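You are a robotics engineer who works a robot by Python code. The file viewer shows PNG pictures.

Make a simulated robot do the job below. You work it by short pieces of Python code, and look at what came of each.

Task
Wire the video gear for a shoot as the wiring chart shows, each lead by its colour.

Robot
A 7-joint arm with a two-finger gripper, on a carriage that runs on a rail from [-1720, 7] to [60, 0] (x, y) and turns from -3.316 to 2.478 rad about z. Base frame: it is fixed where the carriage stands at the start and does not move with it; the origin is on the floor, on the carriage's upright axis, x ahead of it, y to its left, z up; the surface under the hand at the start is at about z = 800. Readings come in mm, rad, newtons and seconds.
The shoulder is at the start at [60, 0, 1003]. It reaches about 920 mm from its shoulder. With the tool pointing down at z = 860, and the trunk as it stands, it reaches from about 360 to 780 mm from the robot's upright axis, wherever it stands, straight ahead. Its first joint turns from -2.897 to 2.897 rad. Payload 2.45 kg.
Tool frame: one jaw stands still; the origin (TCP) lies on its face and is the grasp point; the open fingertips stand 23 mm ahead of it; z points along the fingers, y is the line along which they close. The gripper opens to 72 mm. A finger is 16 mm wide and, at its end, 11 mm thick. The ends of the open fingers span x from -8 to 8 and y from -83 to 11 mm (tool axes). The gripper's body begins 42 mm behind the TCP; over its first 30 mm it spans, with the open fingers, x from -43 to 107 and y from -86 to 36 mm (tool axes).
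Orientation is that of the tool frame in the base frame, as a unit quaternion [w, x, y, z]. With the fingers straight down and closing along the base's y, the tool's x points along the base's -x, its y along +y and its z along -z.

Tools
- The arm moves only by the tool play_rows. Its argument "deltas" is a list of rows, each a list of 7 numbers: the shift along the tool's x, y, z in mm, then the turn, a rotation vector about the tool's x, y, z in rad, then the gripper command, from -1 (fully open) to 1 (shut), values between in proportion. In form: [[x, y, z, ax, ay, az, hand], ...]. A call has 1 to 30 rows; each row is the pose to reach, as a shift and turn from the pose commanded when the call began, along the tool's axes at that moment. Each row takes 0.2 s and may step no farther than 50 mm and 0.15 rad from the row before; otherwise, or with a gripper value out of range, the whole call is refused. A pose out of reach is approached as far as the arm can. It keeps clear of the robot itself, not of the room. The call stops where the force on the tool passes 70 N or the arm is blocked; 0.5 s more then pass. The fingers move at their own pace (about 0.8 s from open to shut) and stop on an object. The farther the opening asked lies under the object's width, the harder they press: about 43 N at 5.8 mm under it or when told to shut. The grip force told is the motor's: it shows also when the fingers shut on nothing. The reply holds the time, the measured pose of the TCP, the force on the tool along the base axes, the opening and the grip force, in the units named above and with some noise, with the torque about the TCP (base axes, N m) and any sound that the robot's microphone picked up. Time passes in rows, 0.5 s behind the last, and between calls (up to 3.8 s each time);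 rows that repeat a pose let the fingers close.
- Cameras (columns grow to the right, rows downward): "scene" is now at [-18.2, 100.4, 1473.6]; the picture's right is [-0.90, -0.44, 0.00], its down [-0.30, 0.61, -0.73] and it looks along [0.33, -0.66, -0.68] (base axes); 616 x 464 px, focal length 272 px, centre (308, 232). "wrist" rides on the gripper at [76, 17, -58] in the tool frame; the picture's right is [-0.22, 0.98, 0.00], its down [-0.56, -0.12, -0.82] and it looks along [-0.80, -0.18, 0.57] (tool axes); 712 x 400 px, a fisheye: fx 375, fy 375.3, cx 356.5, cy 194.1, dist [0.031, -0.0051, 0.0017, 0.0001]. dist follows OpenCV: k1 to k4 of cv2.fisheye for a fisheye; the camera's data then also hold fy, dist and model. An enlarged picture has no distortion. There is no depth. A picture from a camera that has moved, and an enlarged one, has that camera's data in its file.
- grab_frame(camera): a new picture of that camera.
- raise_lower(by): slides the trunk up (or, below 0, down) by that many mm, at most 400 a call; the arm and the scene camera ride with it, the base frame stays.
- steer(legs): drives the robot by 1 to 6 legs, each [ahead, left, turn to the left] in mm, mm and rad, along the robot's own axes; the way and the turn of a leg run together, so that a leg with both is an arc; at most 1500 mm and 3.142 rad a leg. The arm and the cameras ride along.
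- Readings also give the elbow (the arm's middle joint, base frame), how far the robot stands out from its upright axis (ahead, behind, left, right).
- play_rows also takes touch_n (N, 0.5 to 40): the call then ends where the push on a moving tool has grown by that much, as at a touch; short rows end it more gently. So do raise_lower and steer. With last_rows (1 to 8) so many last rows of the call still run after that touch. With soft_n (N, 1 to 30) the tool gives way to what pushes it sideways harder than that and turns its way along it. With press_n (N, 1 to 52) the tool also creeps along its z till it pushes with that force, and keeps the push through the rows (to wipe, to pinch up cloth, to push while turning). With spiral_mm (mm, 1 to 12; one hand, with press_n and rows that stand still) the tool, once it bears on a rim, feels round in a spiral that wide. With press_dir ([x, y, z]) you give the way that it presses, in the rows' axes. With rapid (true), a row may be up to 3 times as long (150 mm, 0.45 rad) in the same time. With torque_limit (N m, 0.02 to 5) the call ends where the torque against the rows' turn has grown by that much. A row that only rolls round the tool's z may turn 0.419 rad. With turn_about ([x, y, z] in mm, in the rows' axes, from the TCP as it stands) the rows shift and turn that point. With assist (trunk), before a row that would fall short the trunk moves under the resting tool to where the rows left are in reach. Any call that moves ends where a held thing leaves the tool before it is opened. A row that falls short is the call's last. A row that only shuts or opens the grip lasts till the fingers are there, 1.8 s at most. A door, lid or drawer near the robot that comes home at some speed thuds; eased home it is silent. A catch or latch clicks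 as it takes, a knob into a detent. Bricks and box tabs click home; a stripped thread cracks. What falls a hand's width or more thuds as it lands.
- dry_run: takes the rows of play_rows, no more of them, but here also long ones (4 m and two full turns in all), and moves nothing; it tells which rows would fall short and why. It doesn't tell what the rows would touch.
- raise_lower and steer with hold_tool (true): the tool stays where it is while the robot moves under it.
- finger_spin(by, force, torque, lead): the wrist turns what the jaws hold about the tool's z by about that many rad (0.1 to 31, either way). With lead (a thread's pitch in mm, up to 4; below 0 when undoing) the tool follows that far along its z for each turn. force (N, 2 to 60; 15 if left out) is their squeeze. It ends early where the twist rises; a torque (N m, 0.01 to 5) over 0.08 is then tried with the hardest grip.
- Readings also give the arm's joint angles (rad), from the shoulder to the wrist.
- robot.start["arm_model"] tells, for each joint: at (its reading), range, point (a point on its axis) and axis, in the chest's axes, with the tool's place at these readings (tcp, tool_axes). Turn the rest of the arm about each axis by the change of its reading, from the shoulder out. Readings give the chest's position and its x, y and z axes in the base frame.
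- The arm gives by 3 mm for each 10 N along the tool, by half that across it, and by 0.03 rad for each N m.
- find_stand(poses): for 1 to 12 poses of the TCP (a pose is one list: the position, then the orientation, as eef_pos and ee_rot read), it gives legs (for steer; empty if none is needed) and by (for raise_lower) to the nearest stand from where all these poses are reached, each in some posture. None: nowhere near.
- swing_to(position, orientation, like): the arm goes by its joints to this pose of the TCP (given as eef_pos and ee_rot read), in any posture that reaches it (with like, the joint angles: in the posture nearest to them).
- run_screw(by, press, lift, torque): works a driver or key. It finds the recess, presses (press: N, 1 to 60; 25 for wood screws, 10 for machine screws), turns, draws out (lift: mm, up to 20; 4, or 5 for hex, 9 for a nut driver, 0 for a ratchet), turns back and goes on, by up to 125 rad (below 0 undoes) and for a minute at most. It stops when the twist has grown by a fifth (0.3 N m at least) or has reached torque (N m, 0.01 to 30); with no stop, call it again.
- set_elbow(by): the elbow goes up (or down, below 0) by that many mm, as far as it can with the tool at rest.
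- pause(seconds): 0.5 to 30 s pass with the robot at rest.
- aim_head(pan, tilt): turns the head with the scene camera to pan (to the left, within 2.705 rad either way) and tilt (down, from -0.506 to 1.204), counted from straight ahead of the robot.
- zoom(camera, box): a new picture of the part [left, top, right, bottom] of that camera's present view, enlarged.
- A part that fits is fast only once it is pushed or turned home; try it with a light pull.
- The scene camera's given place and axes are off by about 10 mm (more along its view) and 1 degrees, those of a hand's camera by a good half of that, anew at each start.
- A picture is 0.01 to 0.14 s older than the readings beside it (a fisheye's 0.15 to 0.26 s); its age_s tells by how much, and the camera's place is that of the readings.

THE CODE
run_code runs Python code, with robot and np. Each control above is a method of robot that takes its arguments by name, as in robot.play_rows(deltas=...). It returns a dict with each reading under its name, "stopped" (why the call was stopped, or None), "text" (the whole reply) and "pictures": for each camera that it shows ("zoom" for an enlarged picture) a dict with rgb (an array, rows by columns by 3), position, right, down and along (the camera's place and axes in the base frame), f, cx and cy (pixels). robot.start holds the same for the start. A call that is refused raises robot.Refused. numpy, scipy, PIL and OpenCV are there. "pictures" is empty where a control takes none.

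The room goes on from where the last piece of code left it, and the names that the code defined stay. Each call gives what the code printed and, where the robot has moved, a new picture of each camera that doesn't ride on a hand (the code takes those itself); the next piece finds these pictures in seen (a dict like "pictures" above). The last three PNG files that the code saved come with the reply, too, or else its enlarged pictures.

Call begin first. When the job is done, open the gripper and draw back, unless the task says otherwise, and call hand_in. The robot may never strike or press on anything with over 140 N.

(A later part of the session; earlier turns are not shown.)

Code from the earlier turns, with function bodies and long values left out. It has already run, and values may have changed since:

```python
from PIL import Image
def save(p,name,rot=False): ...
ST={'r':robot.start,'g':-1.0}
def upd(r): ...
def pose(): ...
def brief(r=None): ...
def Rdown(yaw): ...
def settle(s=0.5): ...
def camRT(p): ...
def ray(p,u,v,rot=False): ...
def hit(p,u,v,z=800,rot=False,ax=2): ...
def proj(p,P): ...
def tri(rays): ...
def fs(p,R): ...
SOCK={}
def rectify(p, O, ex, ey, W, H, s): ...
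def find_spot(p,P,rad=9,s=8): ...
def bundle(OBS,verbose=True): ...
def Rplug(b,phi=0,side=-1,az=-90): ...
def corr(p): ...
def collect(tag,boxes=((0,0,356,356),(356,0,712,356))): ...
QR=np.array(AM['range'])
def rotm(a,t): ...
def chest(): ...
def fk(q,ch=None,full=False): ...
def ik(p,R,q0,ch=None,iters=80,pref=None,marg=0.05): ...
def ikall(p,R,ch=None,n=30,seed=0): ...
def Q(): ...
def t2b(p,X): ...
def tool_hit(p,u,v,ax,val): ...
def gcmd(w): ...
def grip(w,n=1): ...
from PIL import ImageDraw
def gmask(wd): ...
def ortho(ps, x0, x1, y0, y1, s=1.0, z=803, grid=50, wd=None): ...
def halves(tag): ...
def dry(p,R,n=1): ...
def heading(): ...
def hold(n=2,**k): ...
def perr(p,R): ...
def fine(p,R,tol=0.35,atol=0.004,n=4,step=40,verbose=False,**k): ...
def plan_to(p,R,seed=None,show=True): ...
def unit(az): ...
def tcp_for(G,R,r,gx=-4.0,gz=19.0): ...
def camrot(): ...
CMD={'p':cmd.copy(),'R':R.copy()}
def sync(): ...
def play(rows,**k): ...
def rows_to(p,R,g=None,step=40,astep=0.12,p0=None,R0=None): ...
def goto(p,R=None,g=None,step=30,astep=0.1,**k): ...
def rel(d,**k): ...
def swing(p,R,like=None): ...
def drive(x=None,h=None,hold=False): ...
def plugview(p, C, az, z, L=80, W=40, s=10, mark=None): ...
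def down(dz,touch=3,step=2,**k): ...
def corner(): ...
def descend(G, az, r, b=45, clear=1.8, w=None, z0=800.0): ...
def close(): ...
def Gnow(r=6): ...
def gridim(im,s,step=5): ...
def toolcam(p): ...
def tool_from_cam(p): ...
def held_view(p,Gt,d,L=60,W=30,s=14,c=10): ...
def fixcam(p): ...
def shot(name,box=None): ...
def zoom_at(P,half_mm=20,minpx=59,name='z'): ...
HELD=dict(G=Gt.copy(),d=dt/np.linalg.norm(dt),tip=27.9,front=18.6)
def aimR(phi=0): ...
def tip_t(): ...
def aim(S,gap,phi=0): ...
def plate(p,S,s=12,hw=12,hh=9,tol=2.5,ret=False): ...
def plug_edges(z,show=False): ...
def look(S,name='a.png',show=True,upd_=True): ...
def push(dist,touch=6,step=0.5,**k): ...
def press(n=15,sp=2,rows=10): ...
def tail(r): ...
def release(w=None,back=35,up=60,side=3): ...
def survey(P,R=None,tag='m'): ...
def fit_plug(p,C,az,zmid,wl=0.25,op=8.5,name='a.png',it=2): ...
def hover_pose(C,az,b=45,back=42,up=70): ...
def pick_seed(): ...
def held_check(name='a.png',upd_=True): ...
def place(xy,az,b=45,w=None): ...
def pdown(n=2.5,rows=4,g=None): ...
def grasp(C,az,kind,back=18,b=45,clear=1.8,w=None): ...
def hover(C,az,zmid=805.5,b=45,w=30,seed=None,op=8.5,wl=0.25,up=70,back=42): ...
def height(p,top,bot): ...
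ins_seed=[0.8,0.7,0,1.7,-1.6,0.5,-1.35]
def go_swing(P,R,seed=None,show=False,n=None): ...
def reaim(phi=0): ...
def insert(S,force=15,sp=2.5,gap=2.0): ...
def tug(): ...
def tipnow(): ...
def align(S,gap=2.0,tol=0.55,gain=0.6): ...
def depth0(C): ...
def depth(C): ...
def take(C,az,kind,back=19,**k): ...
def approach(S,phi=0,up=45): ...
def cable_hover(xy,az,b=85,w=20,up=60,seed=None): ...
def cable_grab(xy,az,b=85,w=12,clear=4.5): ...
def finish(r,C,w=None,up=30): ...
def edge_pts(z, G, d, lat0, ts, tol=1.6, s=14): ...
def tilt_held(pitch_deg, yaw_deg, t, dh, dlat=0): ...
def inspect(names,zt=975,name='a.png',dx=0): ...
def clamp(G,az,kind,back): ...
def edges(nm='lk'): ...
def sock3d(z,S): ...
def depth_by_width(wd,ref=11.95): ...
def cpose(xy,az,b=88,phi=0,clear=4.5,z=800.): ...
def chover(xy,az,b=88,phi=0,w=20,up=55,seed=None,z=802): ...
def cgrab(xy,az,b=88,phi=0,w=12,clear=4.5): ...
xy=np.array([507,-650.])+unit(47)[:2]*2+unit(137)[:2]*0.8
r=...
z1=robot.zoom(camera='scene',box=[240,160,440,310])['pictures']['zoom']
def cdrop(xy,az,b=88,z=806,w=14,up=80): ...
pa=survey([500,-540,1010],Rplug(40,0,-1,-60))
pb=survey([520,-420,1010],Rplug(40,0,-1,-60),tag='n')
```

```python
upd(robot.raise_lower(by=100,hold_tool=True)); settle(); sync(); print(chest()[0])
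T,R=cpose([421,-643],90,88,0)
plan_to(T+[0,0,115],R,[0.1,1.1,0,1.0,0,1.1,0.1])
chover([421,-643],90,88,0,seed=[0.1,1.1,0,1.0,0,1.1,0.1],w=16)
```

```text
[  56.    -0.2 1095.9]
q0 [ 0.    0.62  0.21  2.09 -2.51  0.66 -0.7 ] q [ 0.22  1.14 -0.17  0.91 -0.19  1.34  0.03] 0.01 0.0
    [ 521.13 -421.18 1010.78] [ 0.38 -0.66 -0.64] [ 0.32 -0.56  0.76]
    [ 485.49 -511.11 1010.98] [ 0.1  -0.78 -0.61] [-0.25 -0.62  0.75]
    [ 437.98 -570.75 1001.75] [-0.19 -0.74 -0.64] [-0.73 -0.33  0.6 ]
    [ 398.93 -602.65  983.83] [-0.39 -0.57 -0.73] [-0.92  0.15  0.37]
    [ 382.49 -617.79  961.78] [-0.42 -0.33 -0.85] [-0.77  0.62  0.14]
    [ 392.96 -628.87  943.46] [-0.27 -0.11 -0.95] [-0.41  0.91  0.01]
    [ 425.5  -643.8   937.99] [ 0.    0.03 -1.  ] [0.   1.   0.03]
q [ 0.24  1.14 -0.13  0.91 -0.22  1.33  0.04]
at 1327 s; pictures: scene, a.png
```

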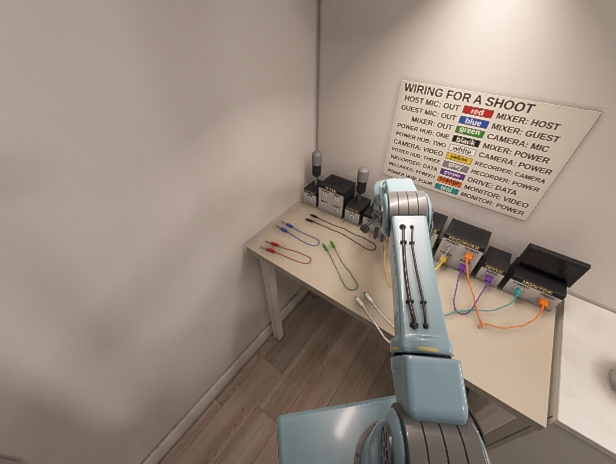

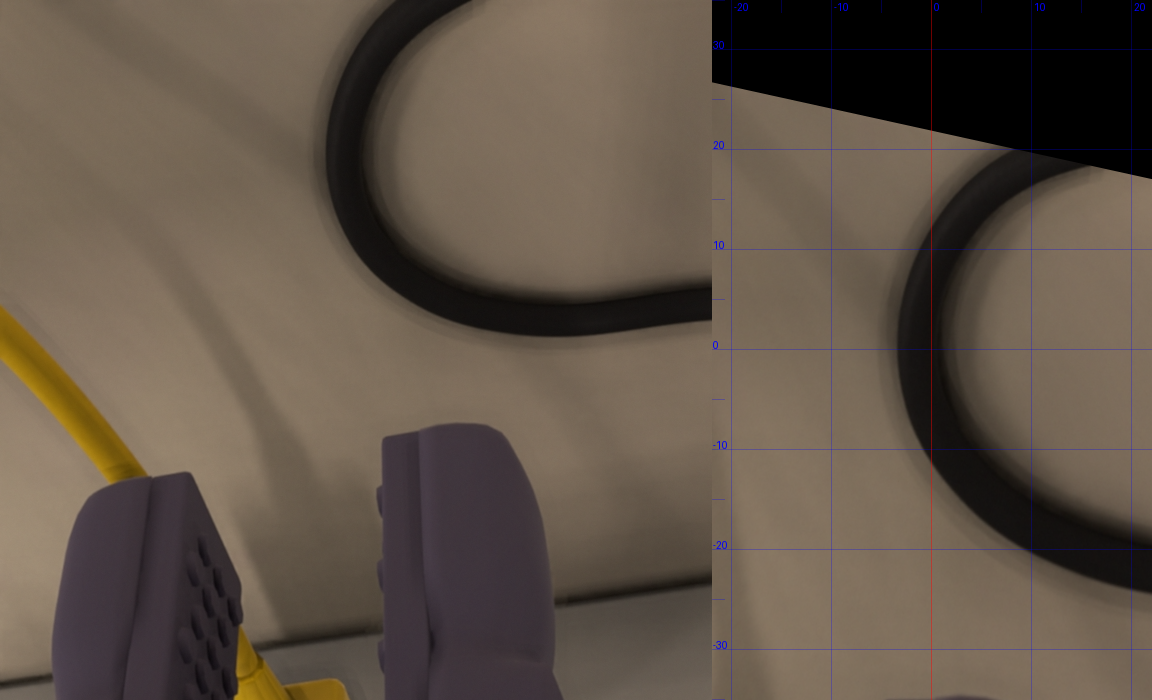

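```python
cgrab([420.8,-642.5],90,88,0,w=11,clear=4.2)
r=rel([0,0,15],step=4,touch_n=4); r=rel([0,0,30],step=8,touch_n=4); brief(r)
settle(); save(shot('w'),'b.png')
if ST['r']['gripper_width']>1.2:
    r=goto([440,-620,1000],step=10,touch_n=4); r=goto([450,-600,1120],step=10,touch_n=4); brief(r); print(Q(),chest()[0])
    z1=robot.zoom(camera='scene',box=[250,120,450,300])['pictures']['zoom']; save(z1,'a.png')
```

```text
touch [ 423.89 -650.55  800.32]
[ 424.39 -651.01  800.34]
t 1334.0 pos [423.3, -643.7, 823.6] q [-0.011, 0.707, 0.707, 0.012] F [-2.5, 1.8, 3.5] M [0.0, 0.05, -0.04] w 2.2 42.7 stop None
STOP stopped in row 3: the held thing left the tool; the commanded pose is now the measured one
t 1336.6 pos [423.9, -644.0, 855.5] q [-0.011, 0.706, 0.708, 0.013] F [0.4, 0.5, -0.2] M [0.03, 0.0, 0.0] w 2.0 43.1 stop None
t 1348.7 pos [449.6, -599.5, 1120.6] q [-0.011, 0.706, 0.708, 0.013] F [0.3, 0.7, -0.1] M [0.02, 0.0, -0.02] w 2.0 42.9 stop None
[ 0.16  0.89 -0.17  0.88 -0.36  1.7  -0.03] [  56.7   -0.  1098.5]
at 1349 s; pictures: scene, b.png, a.png
```

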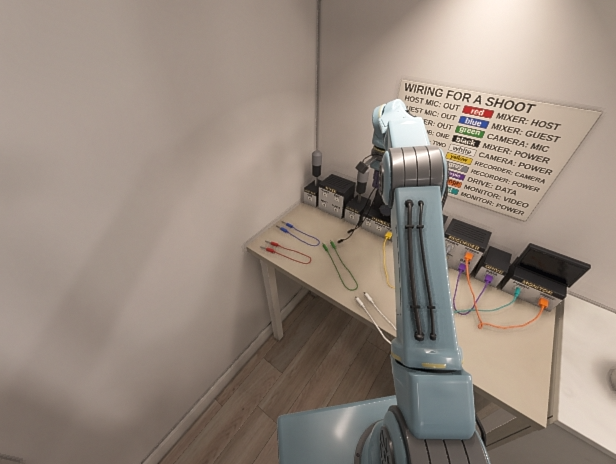

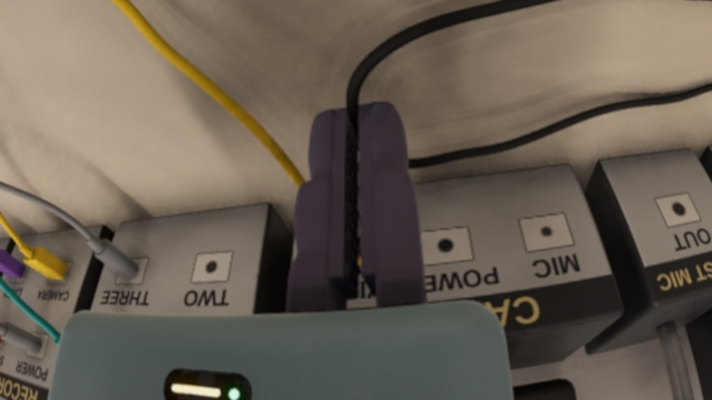

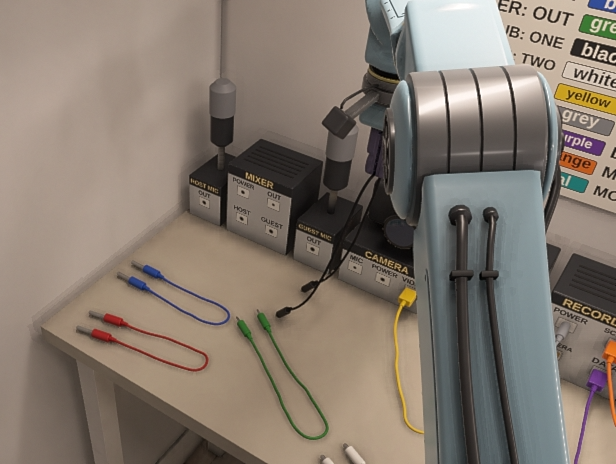

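```python
save(shot('z',[280,40,440,200]),'b.png')
r=goto([470,-570,1170],step=6,touch_n=4); 
upd(robot.raise_lower(by=80,hold_tool=True)); settle(); sync()
r=goto([475,-575,1215],step=5,touch_n=4); settle(1.5); brief(); print(Q(),chest()[0])
z1=robot.zoom(camera='scene',box=[250,120,450,300])['pictures']['zoom']; save(z1,'a.png')
```

```text
t 1357.2 pos [476.8, -573.2, 1217.6] q [-0.012, 0.706, 0.708, 0.013] F [0.4, -0.1, 0.2] M [-0.02, 0.02, 0.03] w 2.0 42.5 stop None
[ 0.11  0.88 -0.2   0.62 -0.52  2.07 -0.14] [  57.3    0.4 1104.6]
at 1357 s; pictures: scene, b.png, a.png
```

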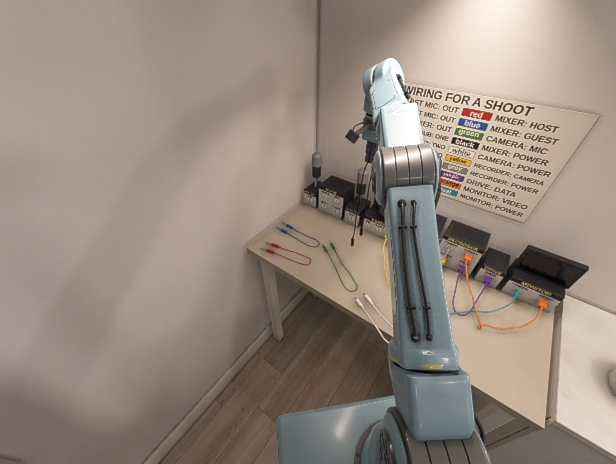

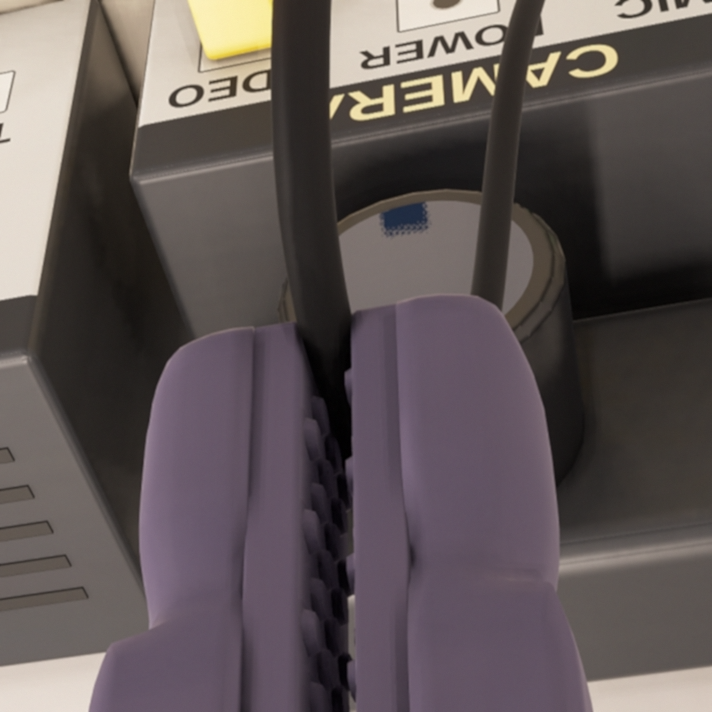

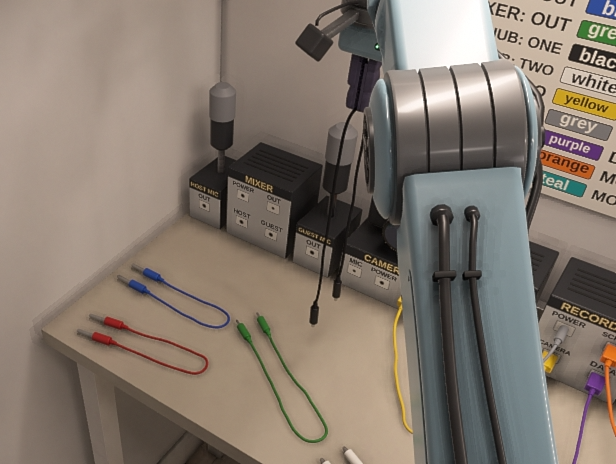

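```python
print(QR); print(dry([170,-432,1215],CMD['R'],8))
r=goto([420,-500,1215],step=6,touch_n=4)
r=goto([170,-432,1215],step=8,touch_n=4); settle(2); brief(); print(Q())
upd(robot.aim_head(pan=-0.55,tilt=0.85))
s=robot.grab_frame(camera='scene')['pictures']['scene']; print(proj(s,[170,-432,850]))
save(shot('w'),'b.png')
```

```text
[[-2.86  2.86]
 [-1.47  2.06]
 [-2.57  2.57]
 [ 0.03  2.57]
 [-2.86  2.86]
 [-2.86  2.86]
 [-3.    3.  ]]
every row is in reach
t 1375.5 pos [170.3, -431.5, 1216.5] q [-0.012, 0.706, 0.708, 0.012] F [-0.9, -0.2, -0.5] M [0.0, -0.01, 0.01] w 2.0 42.9 stop None
[ 0.32  0.14 -0.32  1.88 -0.33  1.37 -0.27]
[[344.42 260.94]]
at 1377 s; pictures: scene, b.png
```

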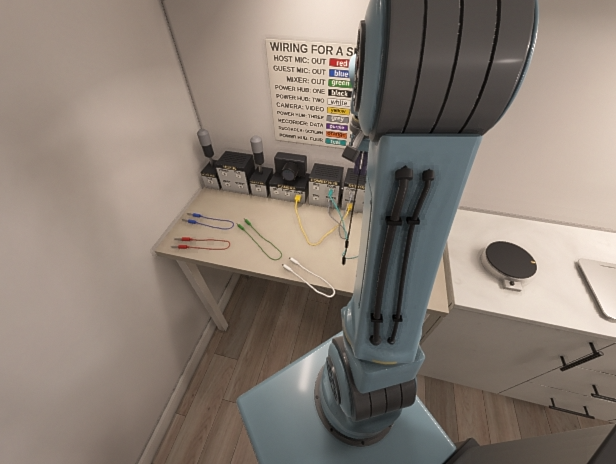

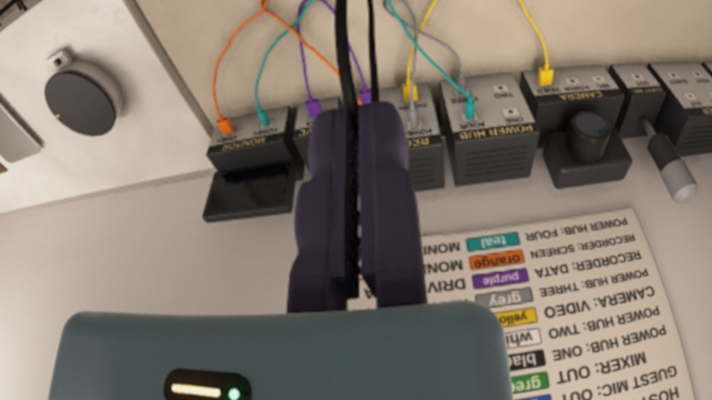

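```python
r=goto([175,-432,1180],step=5,touch_n=4); settle(1.5)
z1=robot.zoom(camera='scene',box=[290,220,400,310])['pictures']['zoom']
I=Image.fromarray(z1['rgb']); d=ImageDraw.Draw(I)
for y in (-412,-452):
    for zz in (800,820,840):
        u,v=proj(z1,[175,y,zz])[0]; d.ellipse([u-2,v-2,u+2,v+2],fill=(255,0,0) if y==-412 else (0,0,255))
save(np.array(I),'a.png')
```

```text
at 1380 s; pictures: scene, a.png
```

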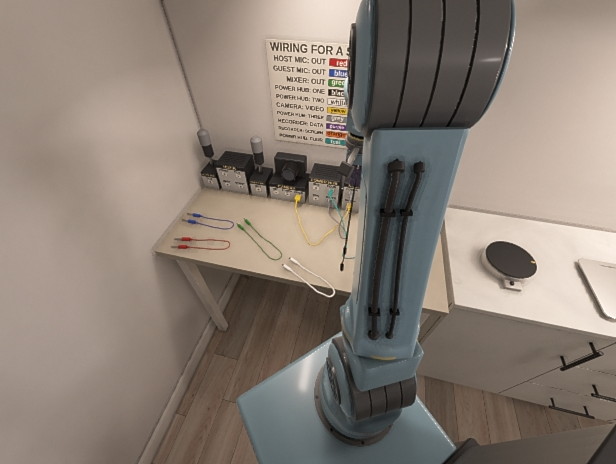

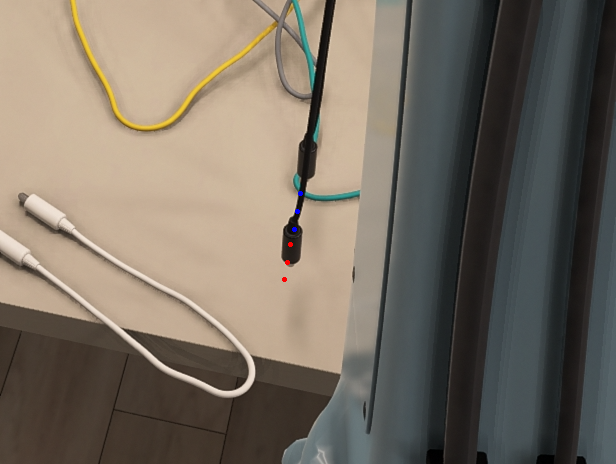

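```python
for P in [(190,-430,1165),(170,-432,1155),(125,-438,1135),(70,-444,1090),(10,-450,1025),(-50,-456,950),(-95,-460,885),(-118,-462,840)]:
    r=goto(P,step=8,touch_n=4)
    if r['stopped']: break
settle(); brief(); print(Q())
z1=robot.zoom(camera='scene',box=[290,200,470,335])['pictures']['zoom']; save(z1,'a.png'); save(shot('w'),'b.png')
```

```text
t 1403.4 pos [-118.3, -461.4, 840.8] q [-0.011, 0.706, 0.708, 0.012] F [0.4, 0.6, -0.4] M [0.01, -0.03, -0.01] w 2.0 43.1 stop None
[ 1.14  0.93 -0.15  1.92  0.22  0.4  -0.86]
at 1403 s; pictures: scene, a.png, b.png
```

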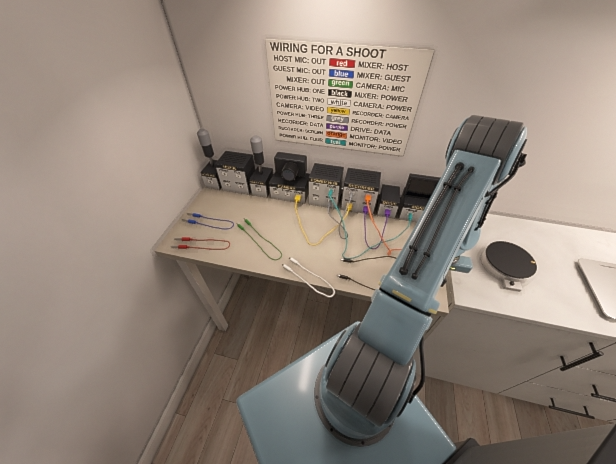

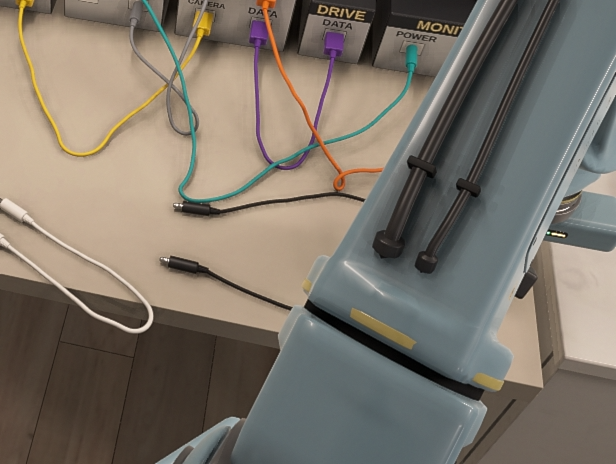

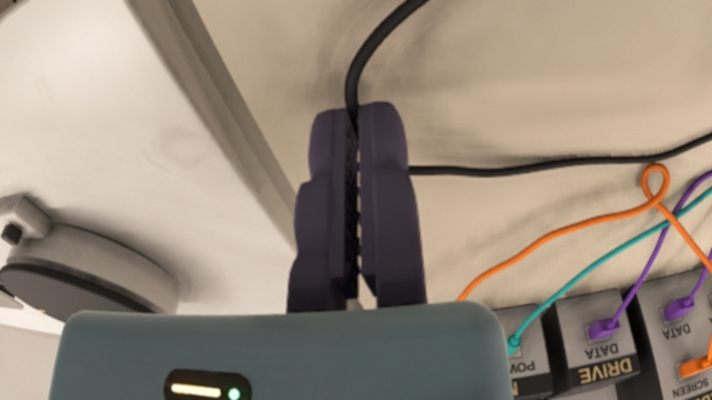

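```python
r=goto([-132,-462,834],step=4,touch_n=4)
grip(12); rel([3,0,0]); rel([0,0,25],step=6); rel([0,0,100],step=20)
go_swing(np.array([60,-450,1010.]),Rplug(42,0,-1,-80),[0.8,0.5,0,2.0,-1.5,0.2,-1.4],show=True)
pa=survey([60,-450,1010],Rplug(42,0,-1,-80)); pb=survey([300,-400,1010],Rplug(42,0,-1,-60),tag='n')
save(ortho(pa+pb,-170,450,-740,-300,1.8),'a.png')
```

```text
q0 [ 1.1   0.69 -0.24  1.93  0.07  0.68 -0.89] q [ 1.97  0.98  1.29  2.52 -2.81  0.98 -1.56] 36.3 0.077
    [-128.34 -460.75  956.83] [ 0.    0.04 -1.  ] [-0.    1.    0.04]
    [ -99.85 -405.18  916.52] [-0.    0.26 -0.97] [-0.53  0.82  0.22]
    [ -82.05 -373.98  895.66] [-0.09  0.34 -0.94] [-0.91  0.36  0.22]
    [ -66.31 -374.31  887.14] [-0.19  0.23 -0.95] [-0.97 -0.2   0.14]
    [ -41.77 -403.39  896.28] [-0.21 -0.04 -0.98] [-0.72 -0.67  0.18]
    [  -3.99 -446.82  937.54] [-0.11 -0.42 -0.9 ] [-0.31 -0.85  0.43]
    [  41.59 -479.08 1021.53] [ 0.08 -0.77 -0.64] [ 0.08 -0.63  0.77]
Traceback (most recent call last):
  File "code145", line 3, in <module>
    go_swing(np.array([60,-450,1010.]),Rplug(42,0,-1,-80),[0.8,0.5,0,2.0,-1.5,0.2,-1.4],show=True)
    ~~~~~~~~^^^^^^^^^^^^^^^^^^^^^^^^^^^^^^^^^^^^^^^^^^^^^^^^^^^^^^^^^^^^^^^^^^^^^^^^^^^^^^^^^^^^^^
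  File "code61", line 4, in go_swing
    if np.linalg.norm(pf-P)>1: raise Exception('no ik %s'%q)
                               ^^^^^^^^^^^^^^^^^^^^^^^^^^^^^
Exception: no ik [ 1.97  0.98  1.29  2.52 -2.81  0.98 -1.56]
at 1409 s; pictures: scene
```

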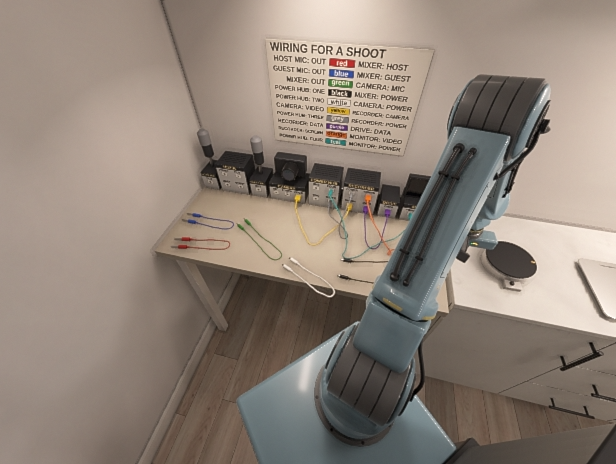

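```python
rel([0,0,60]); drive(h=-0.165); drive(x=-60); upd(robot.raise_lower(by=-100,hold_tool=True)); settle(); sync(); print(pose()[0],Q(),chest()[0])
go_swing(np.array([200,-480,1020.]),Rplug(42,0,-1,-80),ins_seed,show=True)
pa=survey([200,-480,1020],Rplug(42,0,-1,-80)); pb=survey([330,-420,1020],Rplug(42,0,-1,-70),tag='n')
save(ortho(pa+pb,-170,500,-740,-300,1.8),'a.png')
```

```text
carriage [  57.4    0.5 1104.6] -0.15855652250008256
carriage [ -62.5    0.2 1106.1] -0.15845777969579164
[  58.7 -480.4 1019.6] [ 1.04  0.43 -0.32  1.79 -0.17  1.14 -0.94] [ -61.6    0.9 1007.7]
q0 [ 1.04  0.43 -0.32  1.79 -0.17  1.14 -0.94] q [ 0.95  0.31  0.02  2.2  -2.32  0.35 -0.77] 0.03 0.0
    [  59.83 -480.65 1019.68] [-0.02  0.03 -1.  ] [-0.59  0.81  0.03]
    [  33.73 -482.12 1015.57] [-0.29 -0.08 -0.95] [-0.79  0.58  0.19]
    [  28.1  -496.84 1021.96] [-0.44 -0.27 -0.86] [-0.89  0.28  0.37]
    [  47.8  -514.42 1030.92] [-0.44 -0.49 -0.75] [-0.84 -0.06  0.54]
    [  90.1  -522.79 1035.75] [-0.31 -0.67 -0.67] [-0.64 -0.38  0.67]
    [ 145.34 -512.46 1032.4 ] [-0.09 -0.76 -0.64] [-0.3  -0.6   0.75]
    [ 199.98 -479.97 1020.01] [ 0.13 -0.73 -0.67] [ 0.12 -0.66  0.74]
q [ 0.93  0.31  0.01  2.2  -2.31  0.35 -0.77]
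at 1426 s; pictures: scene, a.png
```

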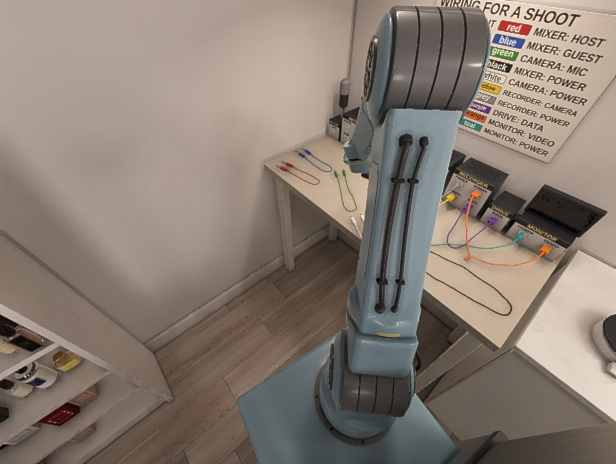

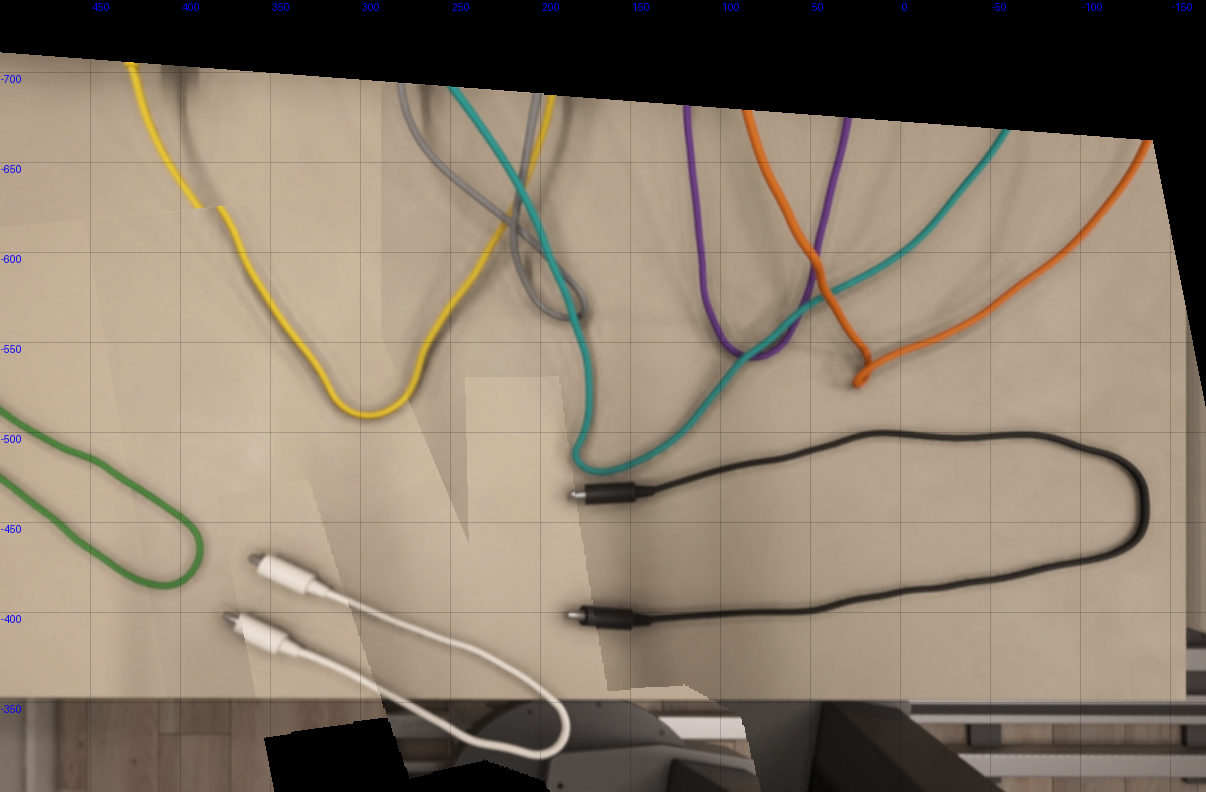

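```python
goto([440,-640,1040],Rplug(30)); settle(); pA=shot('w'); save(pA,'a.png')
goto([360,-620,1000],Rplug(20)); settle(); pB=shot('w'); save(pB,'b.png')
```

```text
at 1430 s; pictures: scene, a.png, b.png
```

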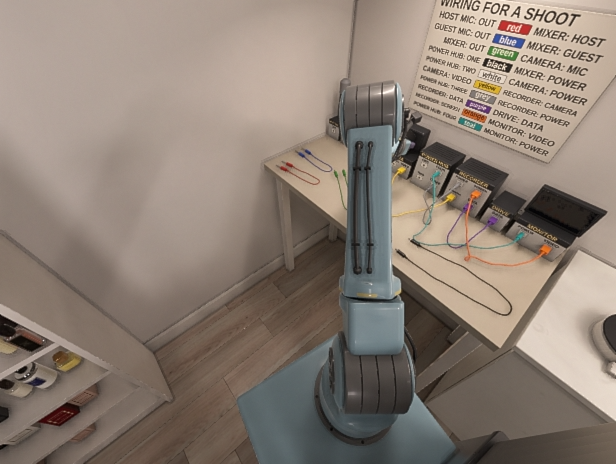

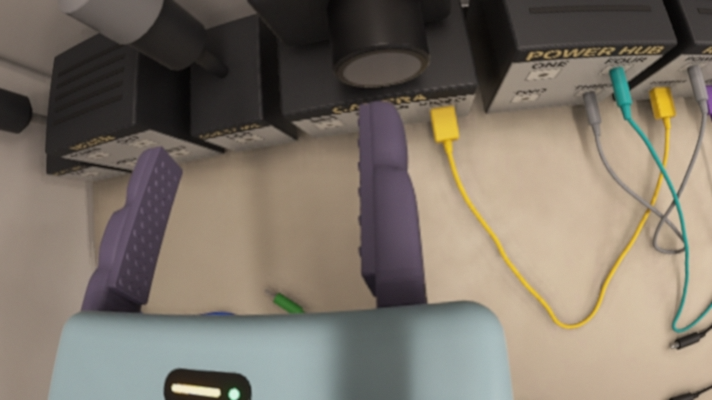

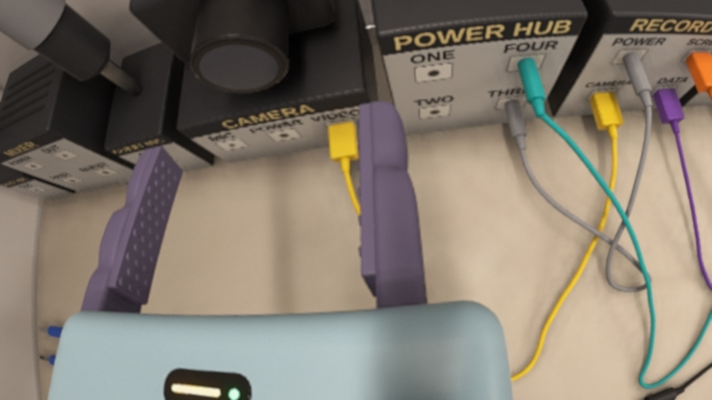

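```python
print('lens c',tri([ray(pA,382,67),ray(pB,240,64)]))
print('lens l',tri([ray(pA,335,70),ray(pB,193,65)])); print('lens r',tri([ray(pA,429,62),ray(pB,288,60)]))
print('post',tri([ray(pA,224,72),ray(pB,134,90)]))
goto([330,-480,1000],Rplug(42,0,-1,-70))
drive(x=-130,hold=True)
C,az=hover([355,-388],-24,w=24,seed=[0.6,0.5,0,2.1,-0.5,-0.4,-2.4])
```

```text
lens c (array([ 437.18, -719.12,  937.32]), [1.0657763106402045, 1.065635591310389])
lens l (array([ 462.49, -717.73,  949.23]), [1.7777152881655383, 1.7776572700629196])
lens r (array([ 409.59, -720.25,  929.83]), [0.1838137945045717, 0.183253632826157])
post (array([ 564.29, -759.65,  897.26]), [0.08098965131956704, 0.07615239594456613])
carriage [-130.7    0.9 1005.8] -0.15835903377530658
q [ 0.7   0.5  -0.02  2.19 -0.78 -0.49 -2.49]
plug centre [ 353.97 -389.82  805.5 ] az -25.4 width 10.3 length 27.8
at 1440 s; pictures: scene, a.png
```

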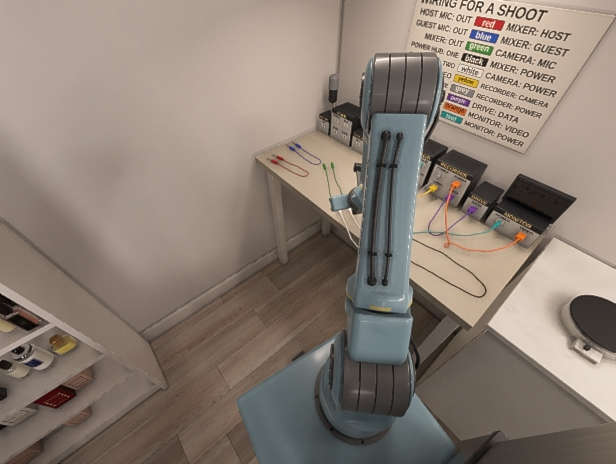

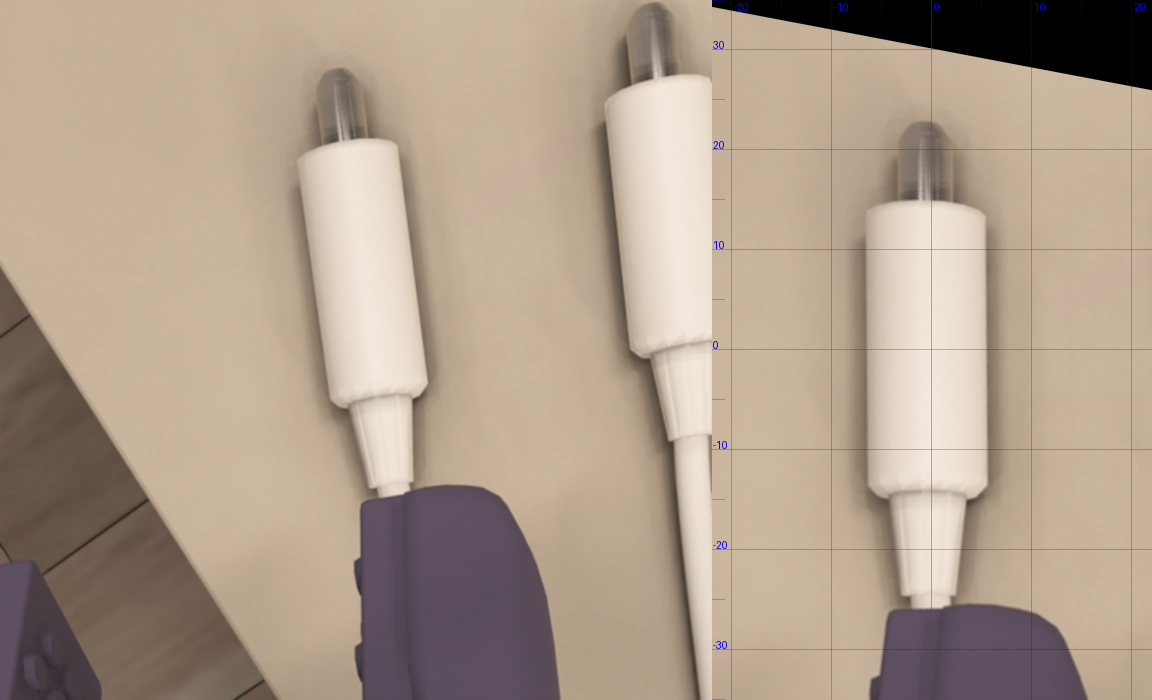

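```python
C=C+unit(az+90)*0.5
z=take(C,az,'barrel',back=20,b=38); edges('h'); print(HELD)
```

```text
err at 15 up [0.7  0.28 0.24]
stopped in row 16: the force on the tool changed by as much as was asked; the commanded pose now lies on the row's line, as far along as the tool got corner [ 347.45 -395.08  800.  ] aim [ 346.72 -394.34  800.  ] F [0.0, 0.5, 0.7]
pressed [ 348.89 -394.36  800.18] [-0.1, 0.7, 2.7] [0.46, -0.32, 2.25]
t 1449.3 pos [336.6, -388.2, 820.5] q [0.097, 0.875, -0.197, 0.431] F [0.8, 0.4, 3.5] M [-0.05, -0.07, -0.02] w 10.1 38.9 stop None
corner [ 348.67 -393.92  800.14]
held [-4.17 -5.55 16.5 ] [0.61 0.   0.79]
plug lat -0.19 width 11.62 front 0.59 w 10.1 F [-0.2, 0.1, 0.0]
h L [-5.82 -5.81 -5.8  -5.79 -6.72] slope 0.119 R [5.77 5.83 5.85] slope -0.026
{'G': array([-4.05, -5.74, 16.65]), 'd': array([0.61, 0.  , 0.79]), 'front': 20, 'tip': 29.3, 'r': 6.0, 'kind': 'barrel'}
at 1453 s; pictures: scene, h.png
```

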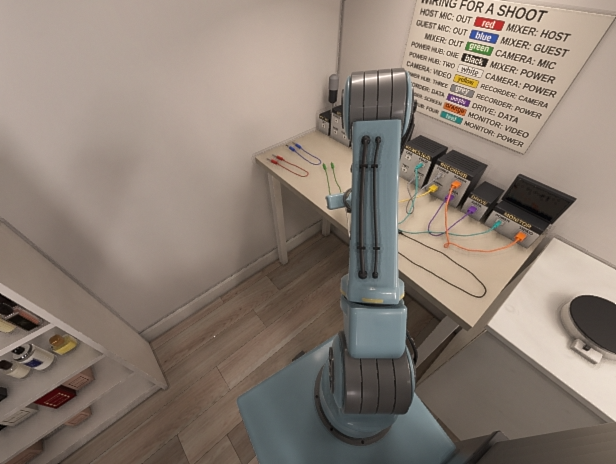

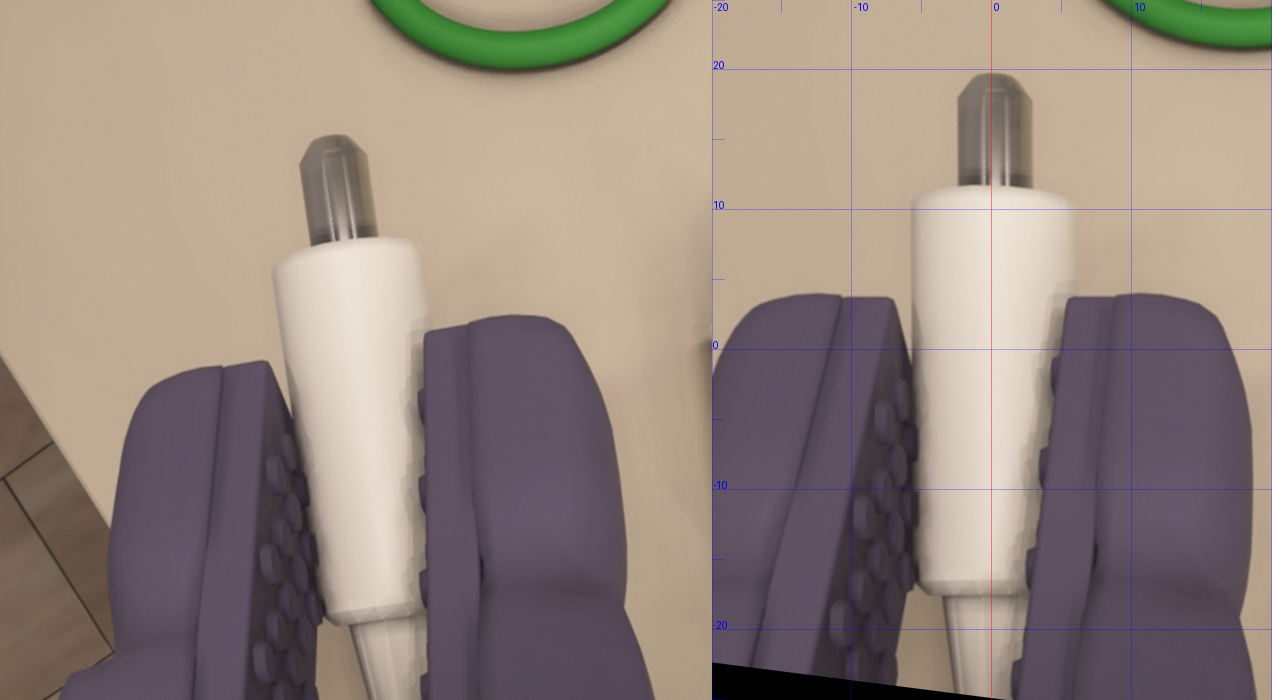

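```python
goto([350,-420,930],step=15,touch_n=4)
go_swing(np.array([410,-540,920.]),Rplug(38),ins_seed,show=True); brief()
drive(x=50,hold=True)
S=SOCK['cam_pow']; P,R=aim(S,-10); print(dry(P,R,4))
e,C=approach(S,up=25); edges()
```

```text
q0 [ 0.62  0.64 -0.13  2.03 -0.64 -0.65 -2.46] q [ 0.53  0.94  0.01  1.35 -1.56  0.8  -1.41] 0.03 0.0
    [ 347.99 -420.    928.09] [ 0.71 -0.34 -0.61] [ 0.55 -0.26  0.79]
    [ 362.44 -434.92  907.9 ] [ 0.61 -0.35 -0.71] [ 0.58 -0.41  0.7 ]
    [ 373.87 -453.52  894.22] [ 0.49 -0.4  -0.78] [ 0.56 -0.54  0.63]
    [ 383.61 -475.21  888.34] [ 0.36 -0.48 -0.8 ] [ 0.49 -0.64  0.6 ]
    [ 392.67 -498.39  890.91] [ 0.23 -0.58 -0.78] [ 0.36 -0.69  0.62]
    [ 401.52 -520.81  901.82] [ 0.11 -0.69 -0.72] [ 0.2  -0.69  0.69]
    [ 410.   -539.97  920.02] [-0.   -0.79 -0.62] [ 0.   -0.62  0.79]
q [ 0.52  0.94  0.01  1.36 -1.57  0.8  -1.4 ]
t 1460.7 pos [410.0, -539.2, 920.1] q [0.311, 0.636, -0.634, 0.311] F [0.5, 0.0, 0.2] M [-0.02, 0.0, -0.03] w 10.1 38.6 stop None
carriage [  50.3   -0.2 1007.2] -0.15845777969579164
every row is in reach
[ 0.76  1.03 -0.14  1.39 -1.85  0.43 -1.02]
plug lat 0.27 width 12.01 front 0.39 | socket-S [-0.21 -0.93 -1.55] [23.79 17.83  0.36] | tip-socket [-0.77 10.96  1.6 ] axis [   0.25 -100.     -0.13] F [-0.3, 0.1, 0.5]
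lk L [-6.01 -6.   -6.   -5.98 -5.98] slope -0.005 R [6.   6.01 6.02] slope -0.007
at 1473 s; pictures: scene, a.png
```

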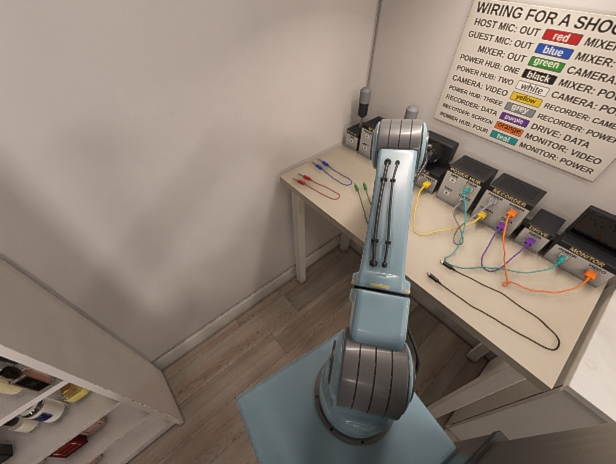

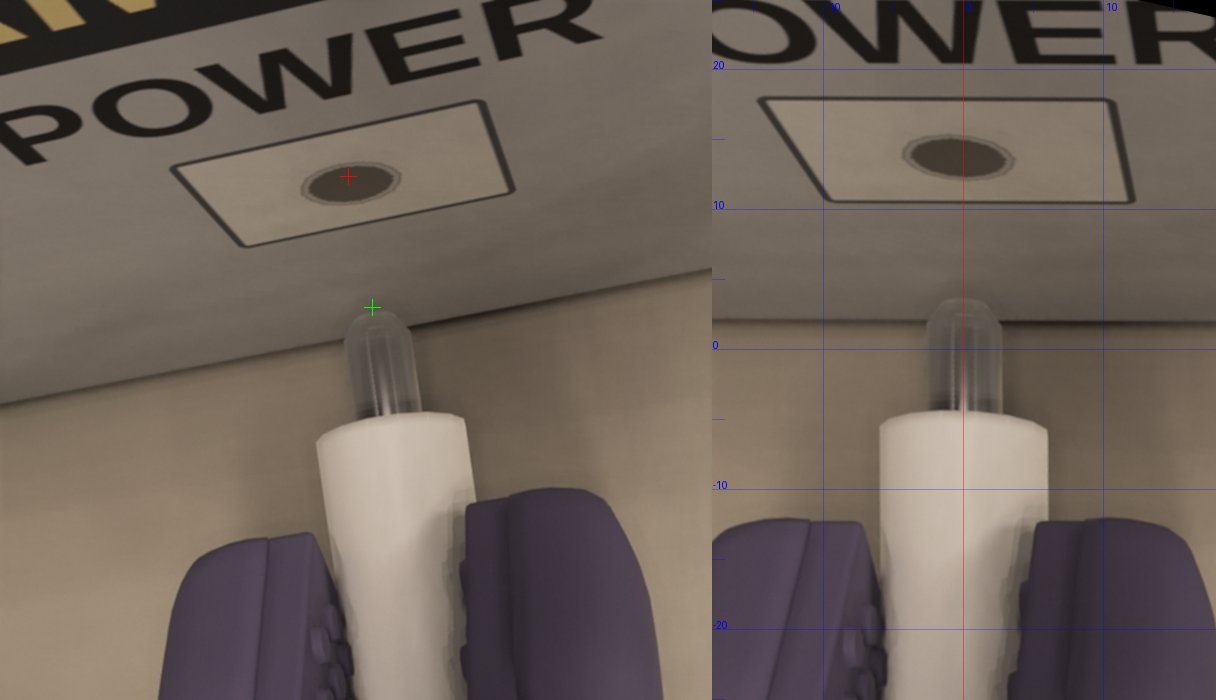

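```python
r,C=insert(S); ok=finish(r,C)
```

```text
plug lat 0.01 width 12.02 front 0.41 | socket-S [-0.21 -1.04 -1.65] [23.79 17.82  0.36] | tip-socket [-0.72 11.06  1.7 ] axis [   0.26 -100.     -0.13] F [-0.6, 0.8, -0.7]
plug lat 0.00 width 12.02 front 0.41 | socket-S [ 0.59 -1.37 -1.18] [23.79 17.79  0.35] | tip-socket [-0.87  9.25  0.65] axis [   0.32 -100.     -0.08] F [-0.1, 0.7, 0.1]
   e [0.05 6.97 1.48]
   e [-0.56  3.92 -0.39]
   e [ 0.15  2.23 -0.12]
before [ 0.15  2.23 -0.12]
touched [-0.89 -2.82  0.51] ['ft_force: [0.1, -1.0, 2.6]', 'moment: [-0.11, -0.01, 0.03]', 'gripper_width: 10.0', 'gripper_force: 38.0', "stopped in row 14: the force on the tool changed by as much as was asked; the commanded pose now lies on the row's line, as far along as the tool got"]
['ft_force: [-1.1, 3.3, 3.3]', 'mean force: [0.3, 7.71, 0.04]', 'moment: [-0.04, 0.02, -0.04]', 'gripper_width: 10.0', 'gripper_force: 37.9', 'the tool went since the first touch: [0.4, -6.4, 1.8]', 'heard: snap', 'stopped in row 10: it sank and bears again, or is held from two sides; the commanded pose is now the measured one']
depth [-1.1  -9.1   0.51]
pull -3.3 N, gave 0.10 mm
seated True
t 1505.0 pos [439.5, -671.1, 914.7] q [0.3, 0.643, -0.641, 0.293] F [-0.7, -0.4, 0.0] M [0.01, -0.02, 0.01] w 21.3 0.0 stop None
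at 1507 s; pictures: scene, a.png
```

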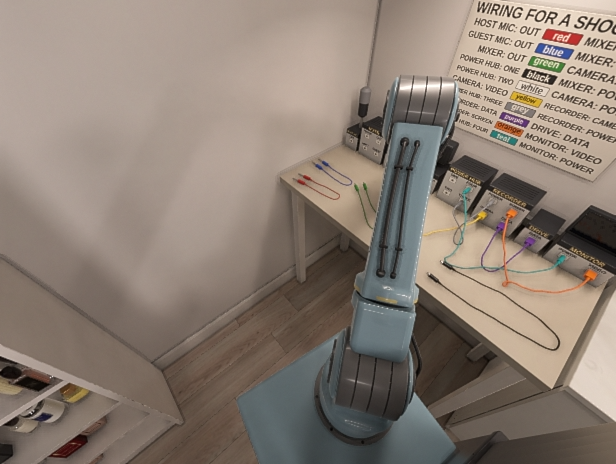

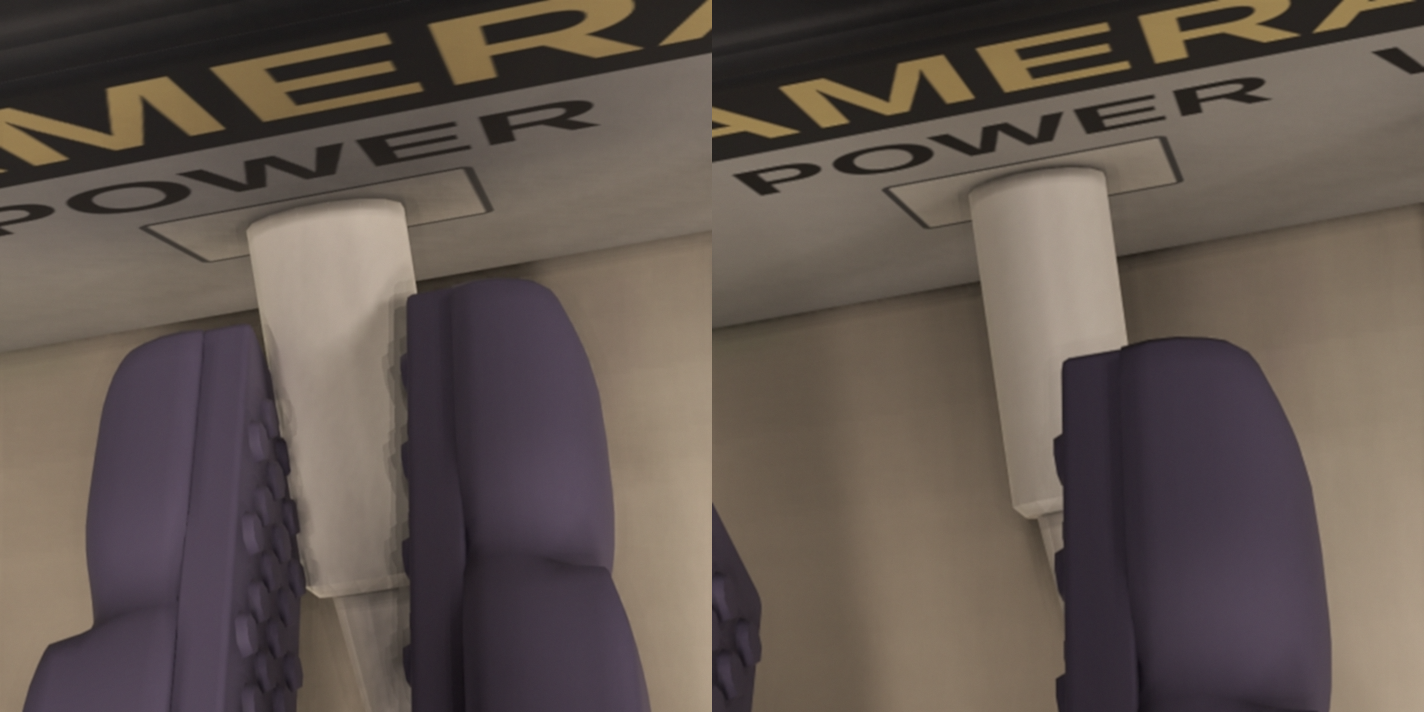

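```python
drive(x=-60,hold=True)
pa=survey([400,-560,1010],Rplug(40,0,-1,-80)); pb=survey([370,-450,1010],Rplug(40,0,-1,-70),tag='n')
save(ortho(pa+pb,130,650,-740,-330,2),'a.png')
```

```text
carriage [ -61.     0.4 1007. ] -0.15845777969579164
at 1514 s; pictures: scene, a.png
```

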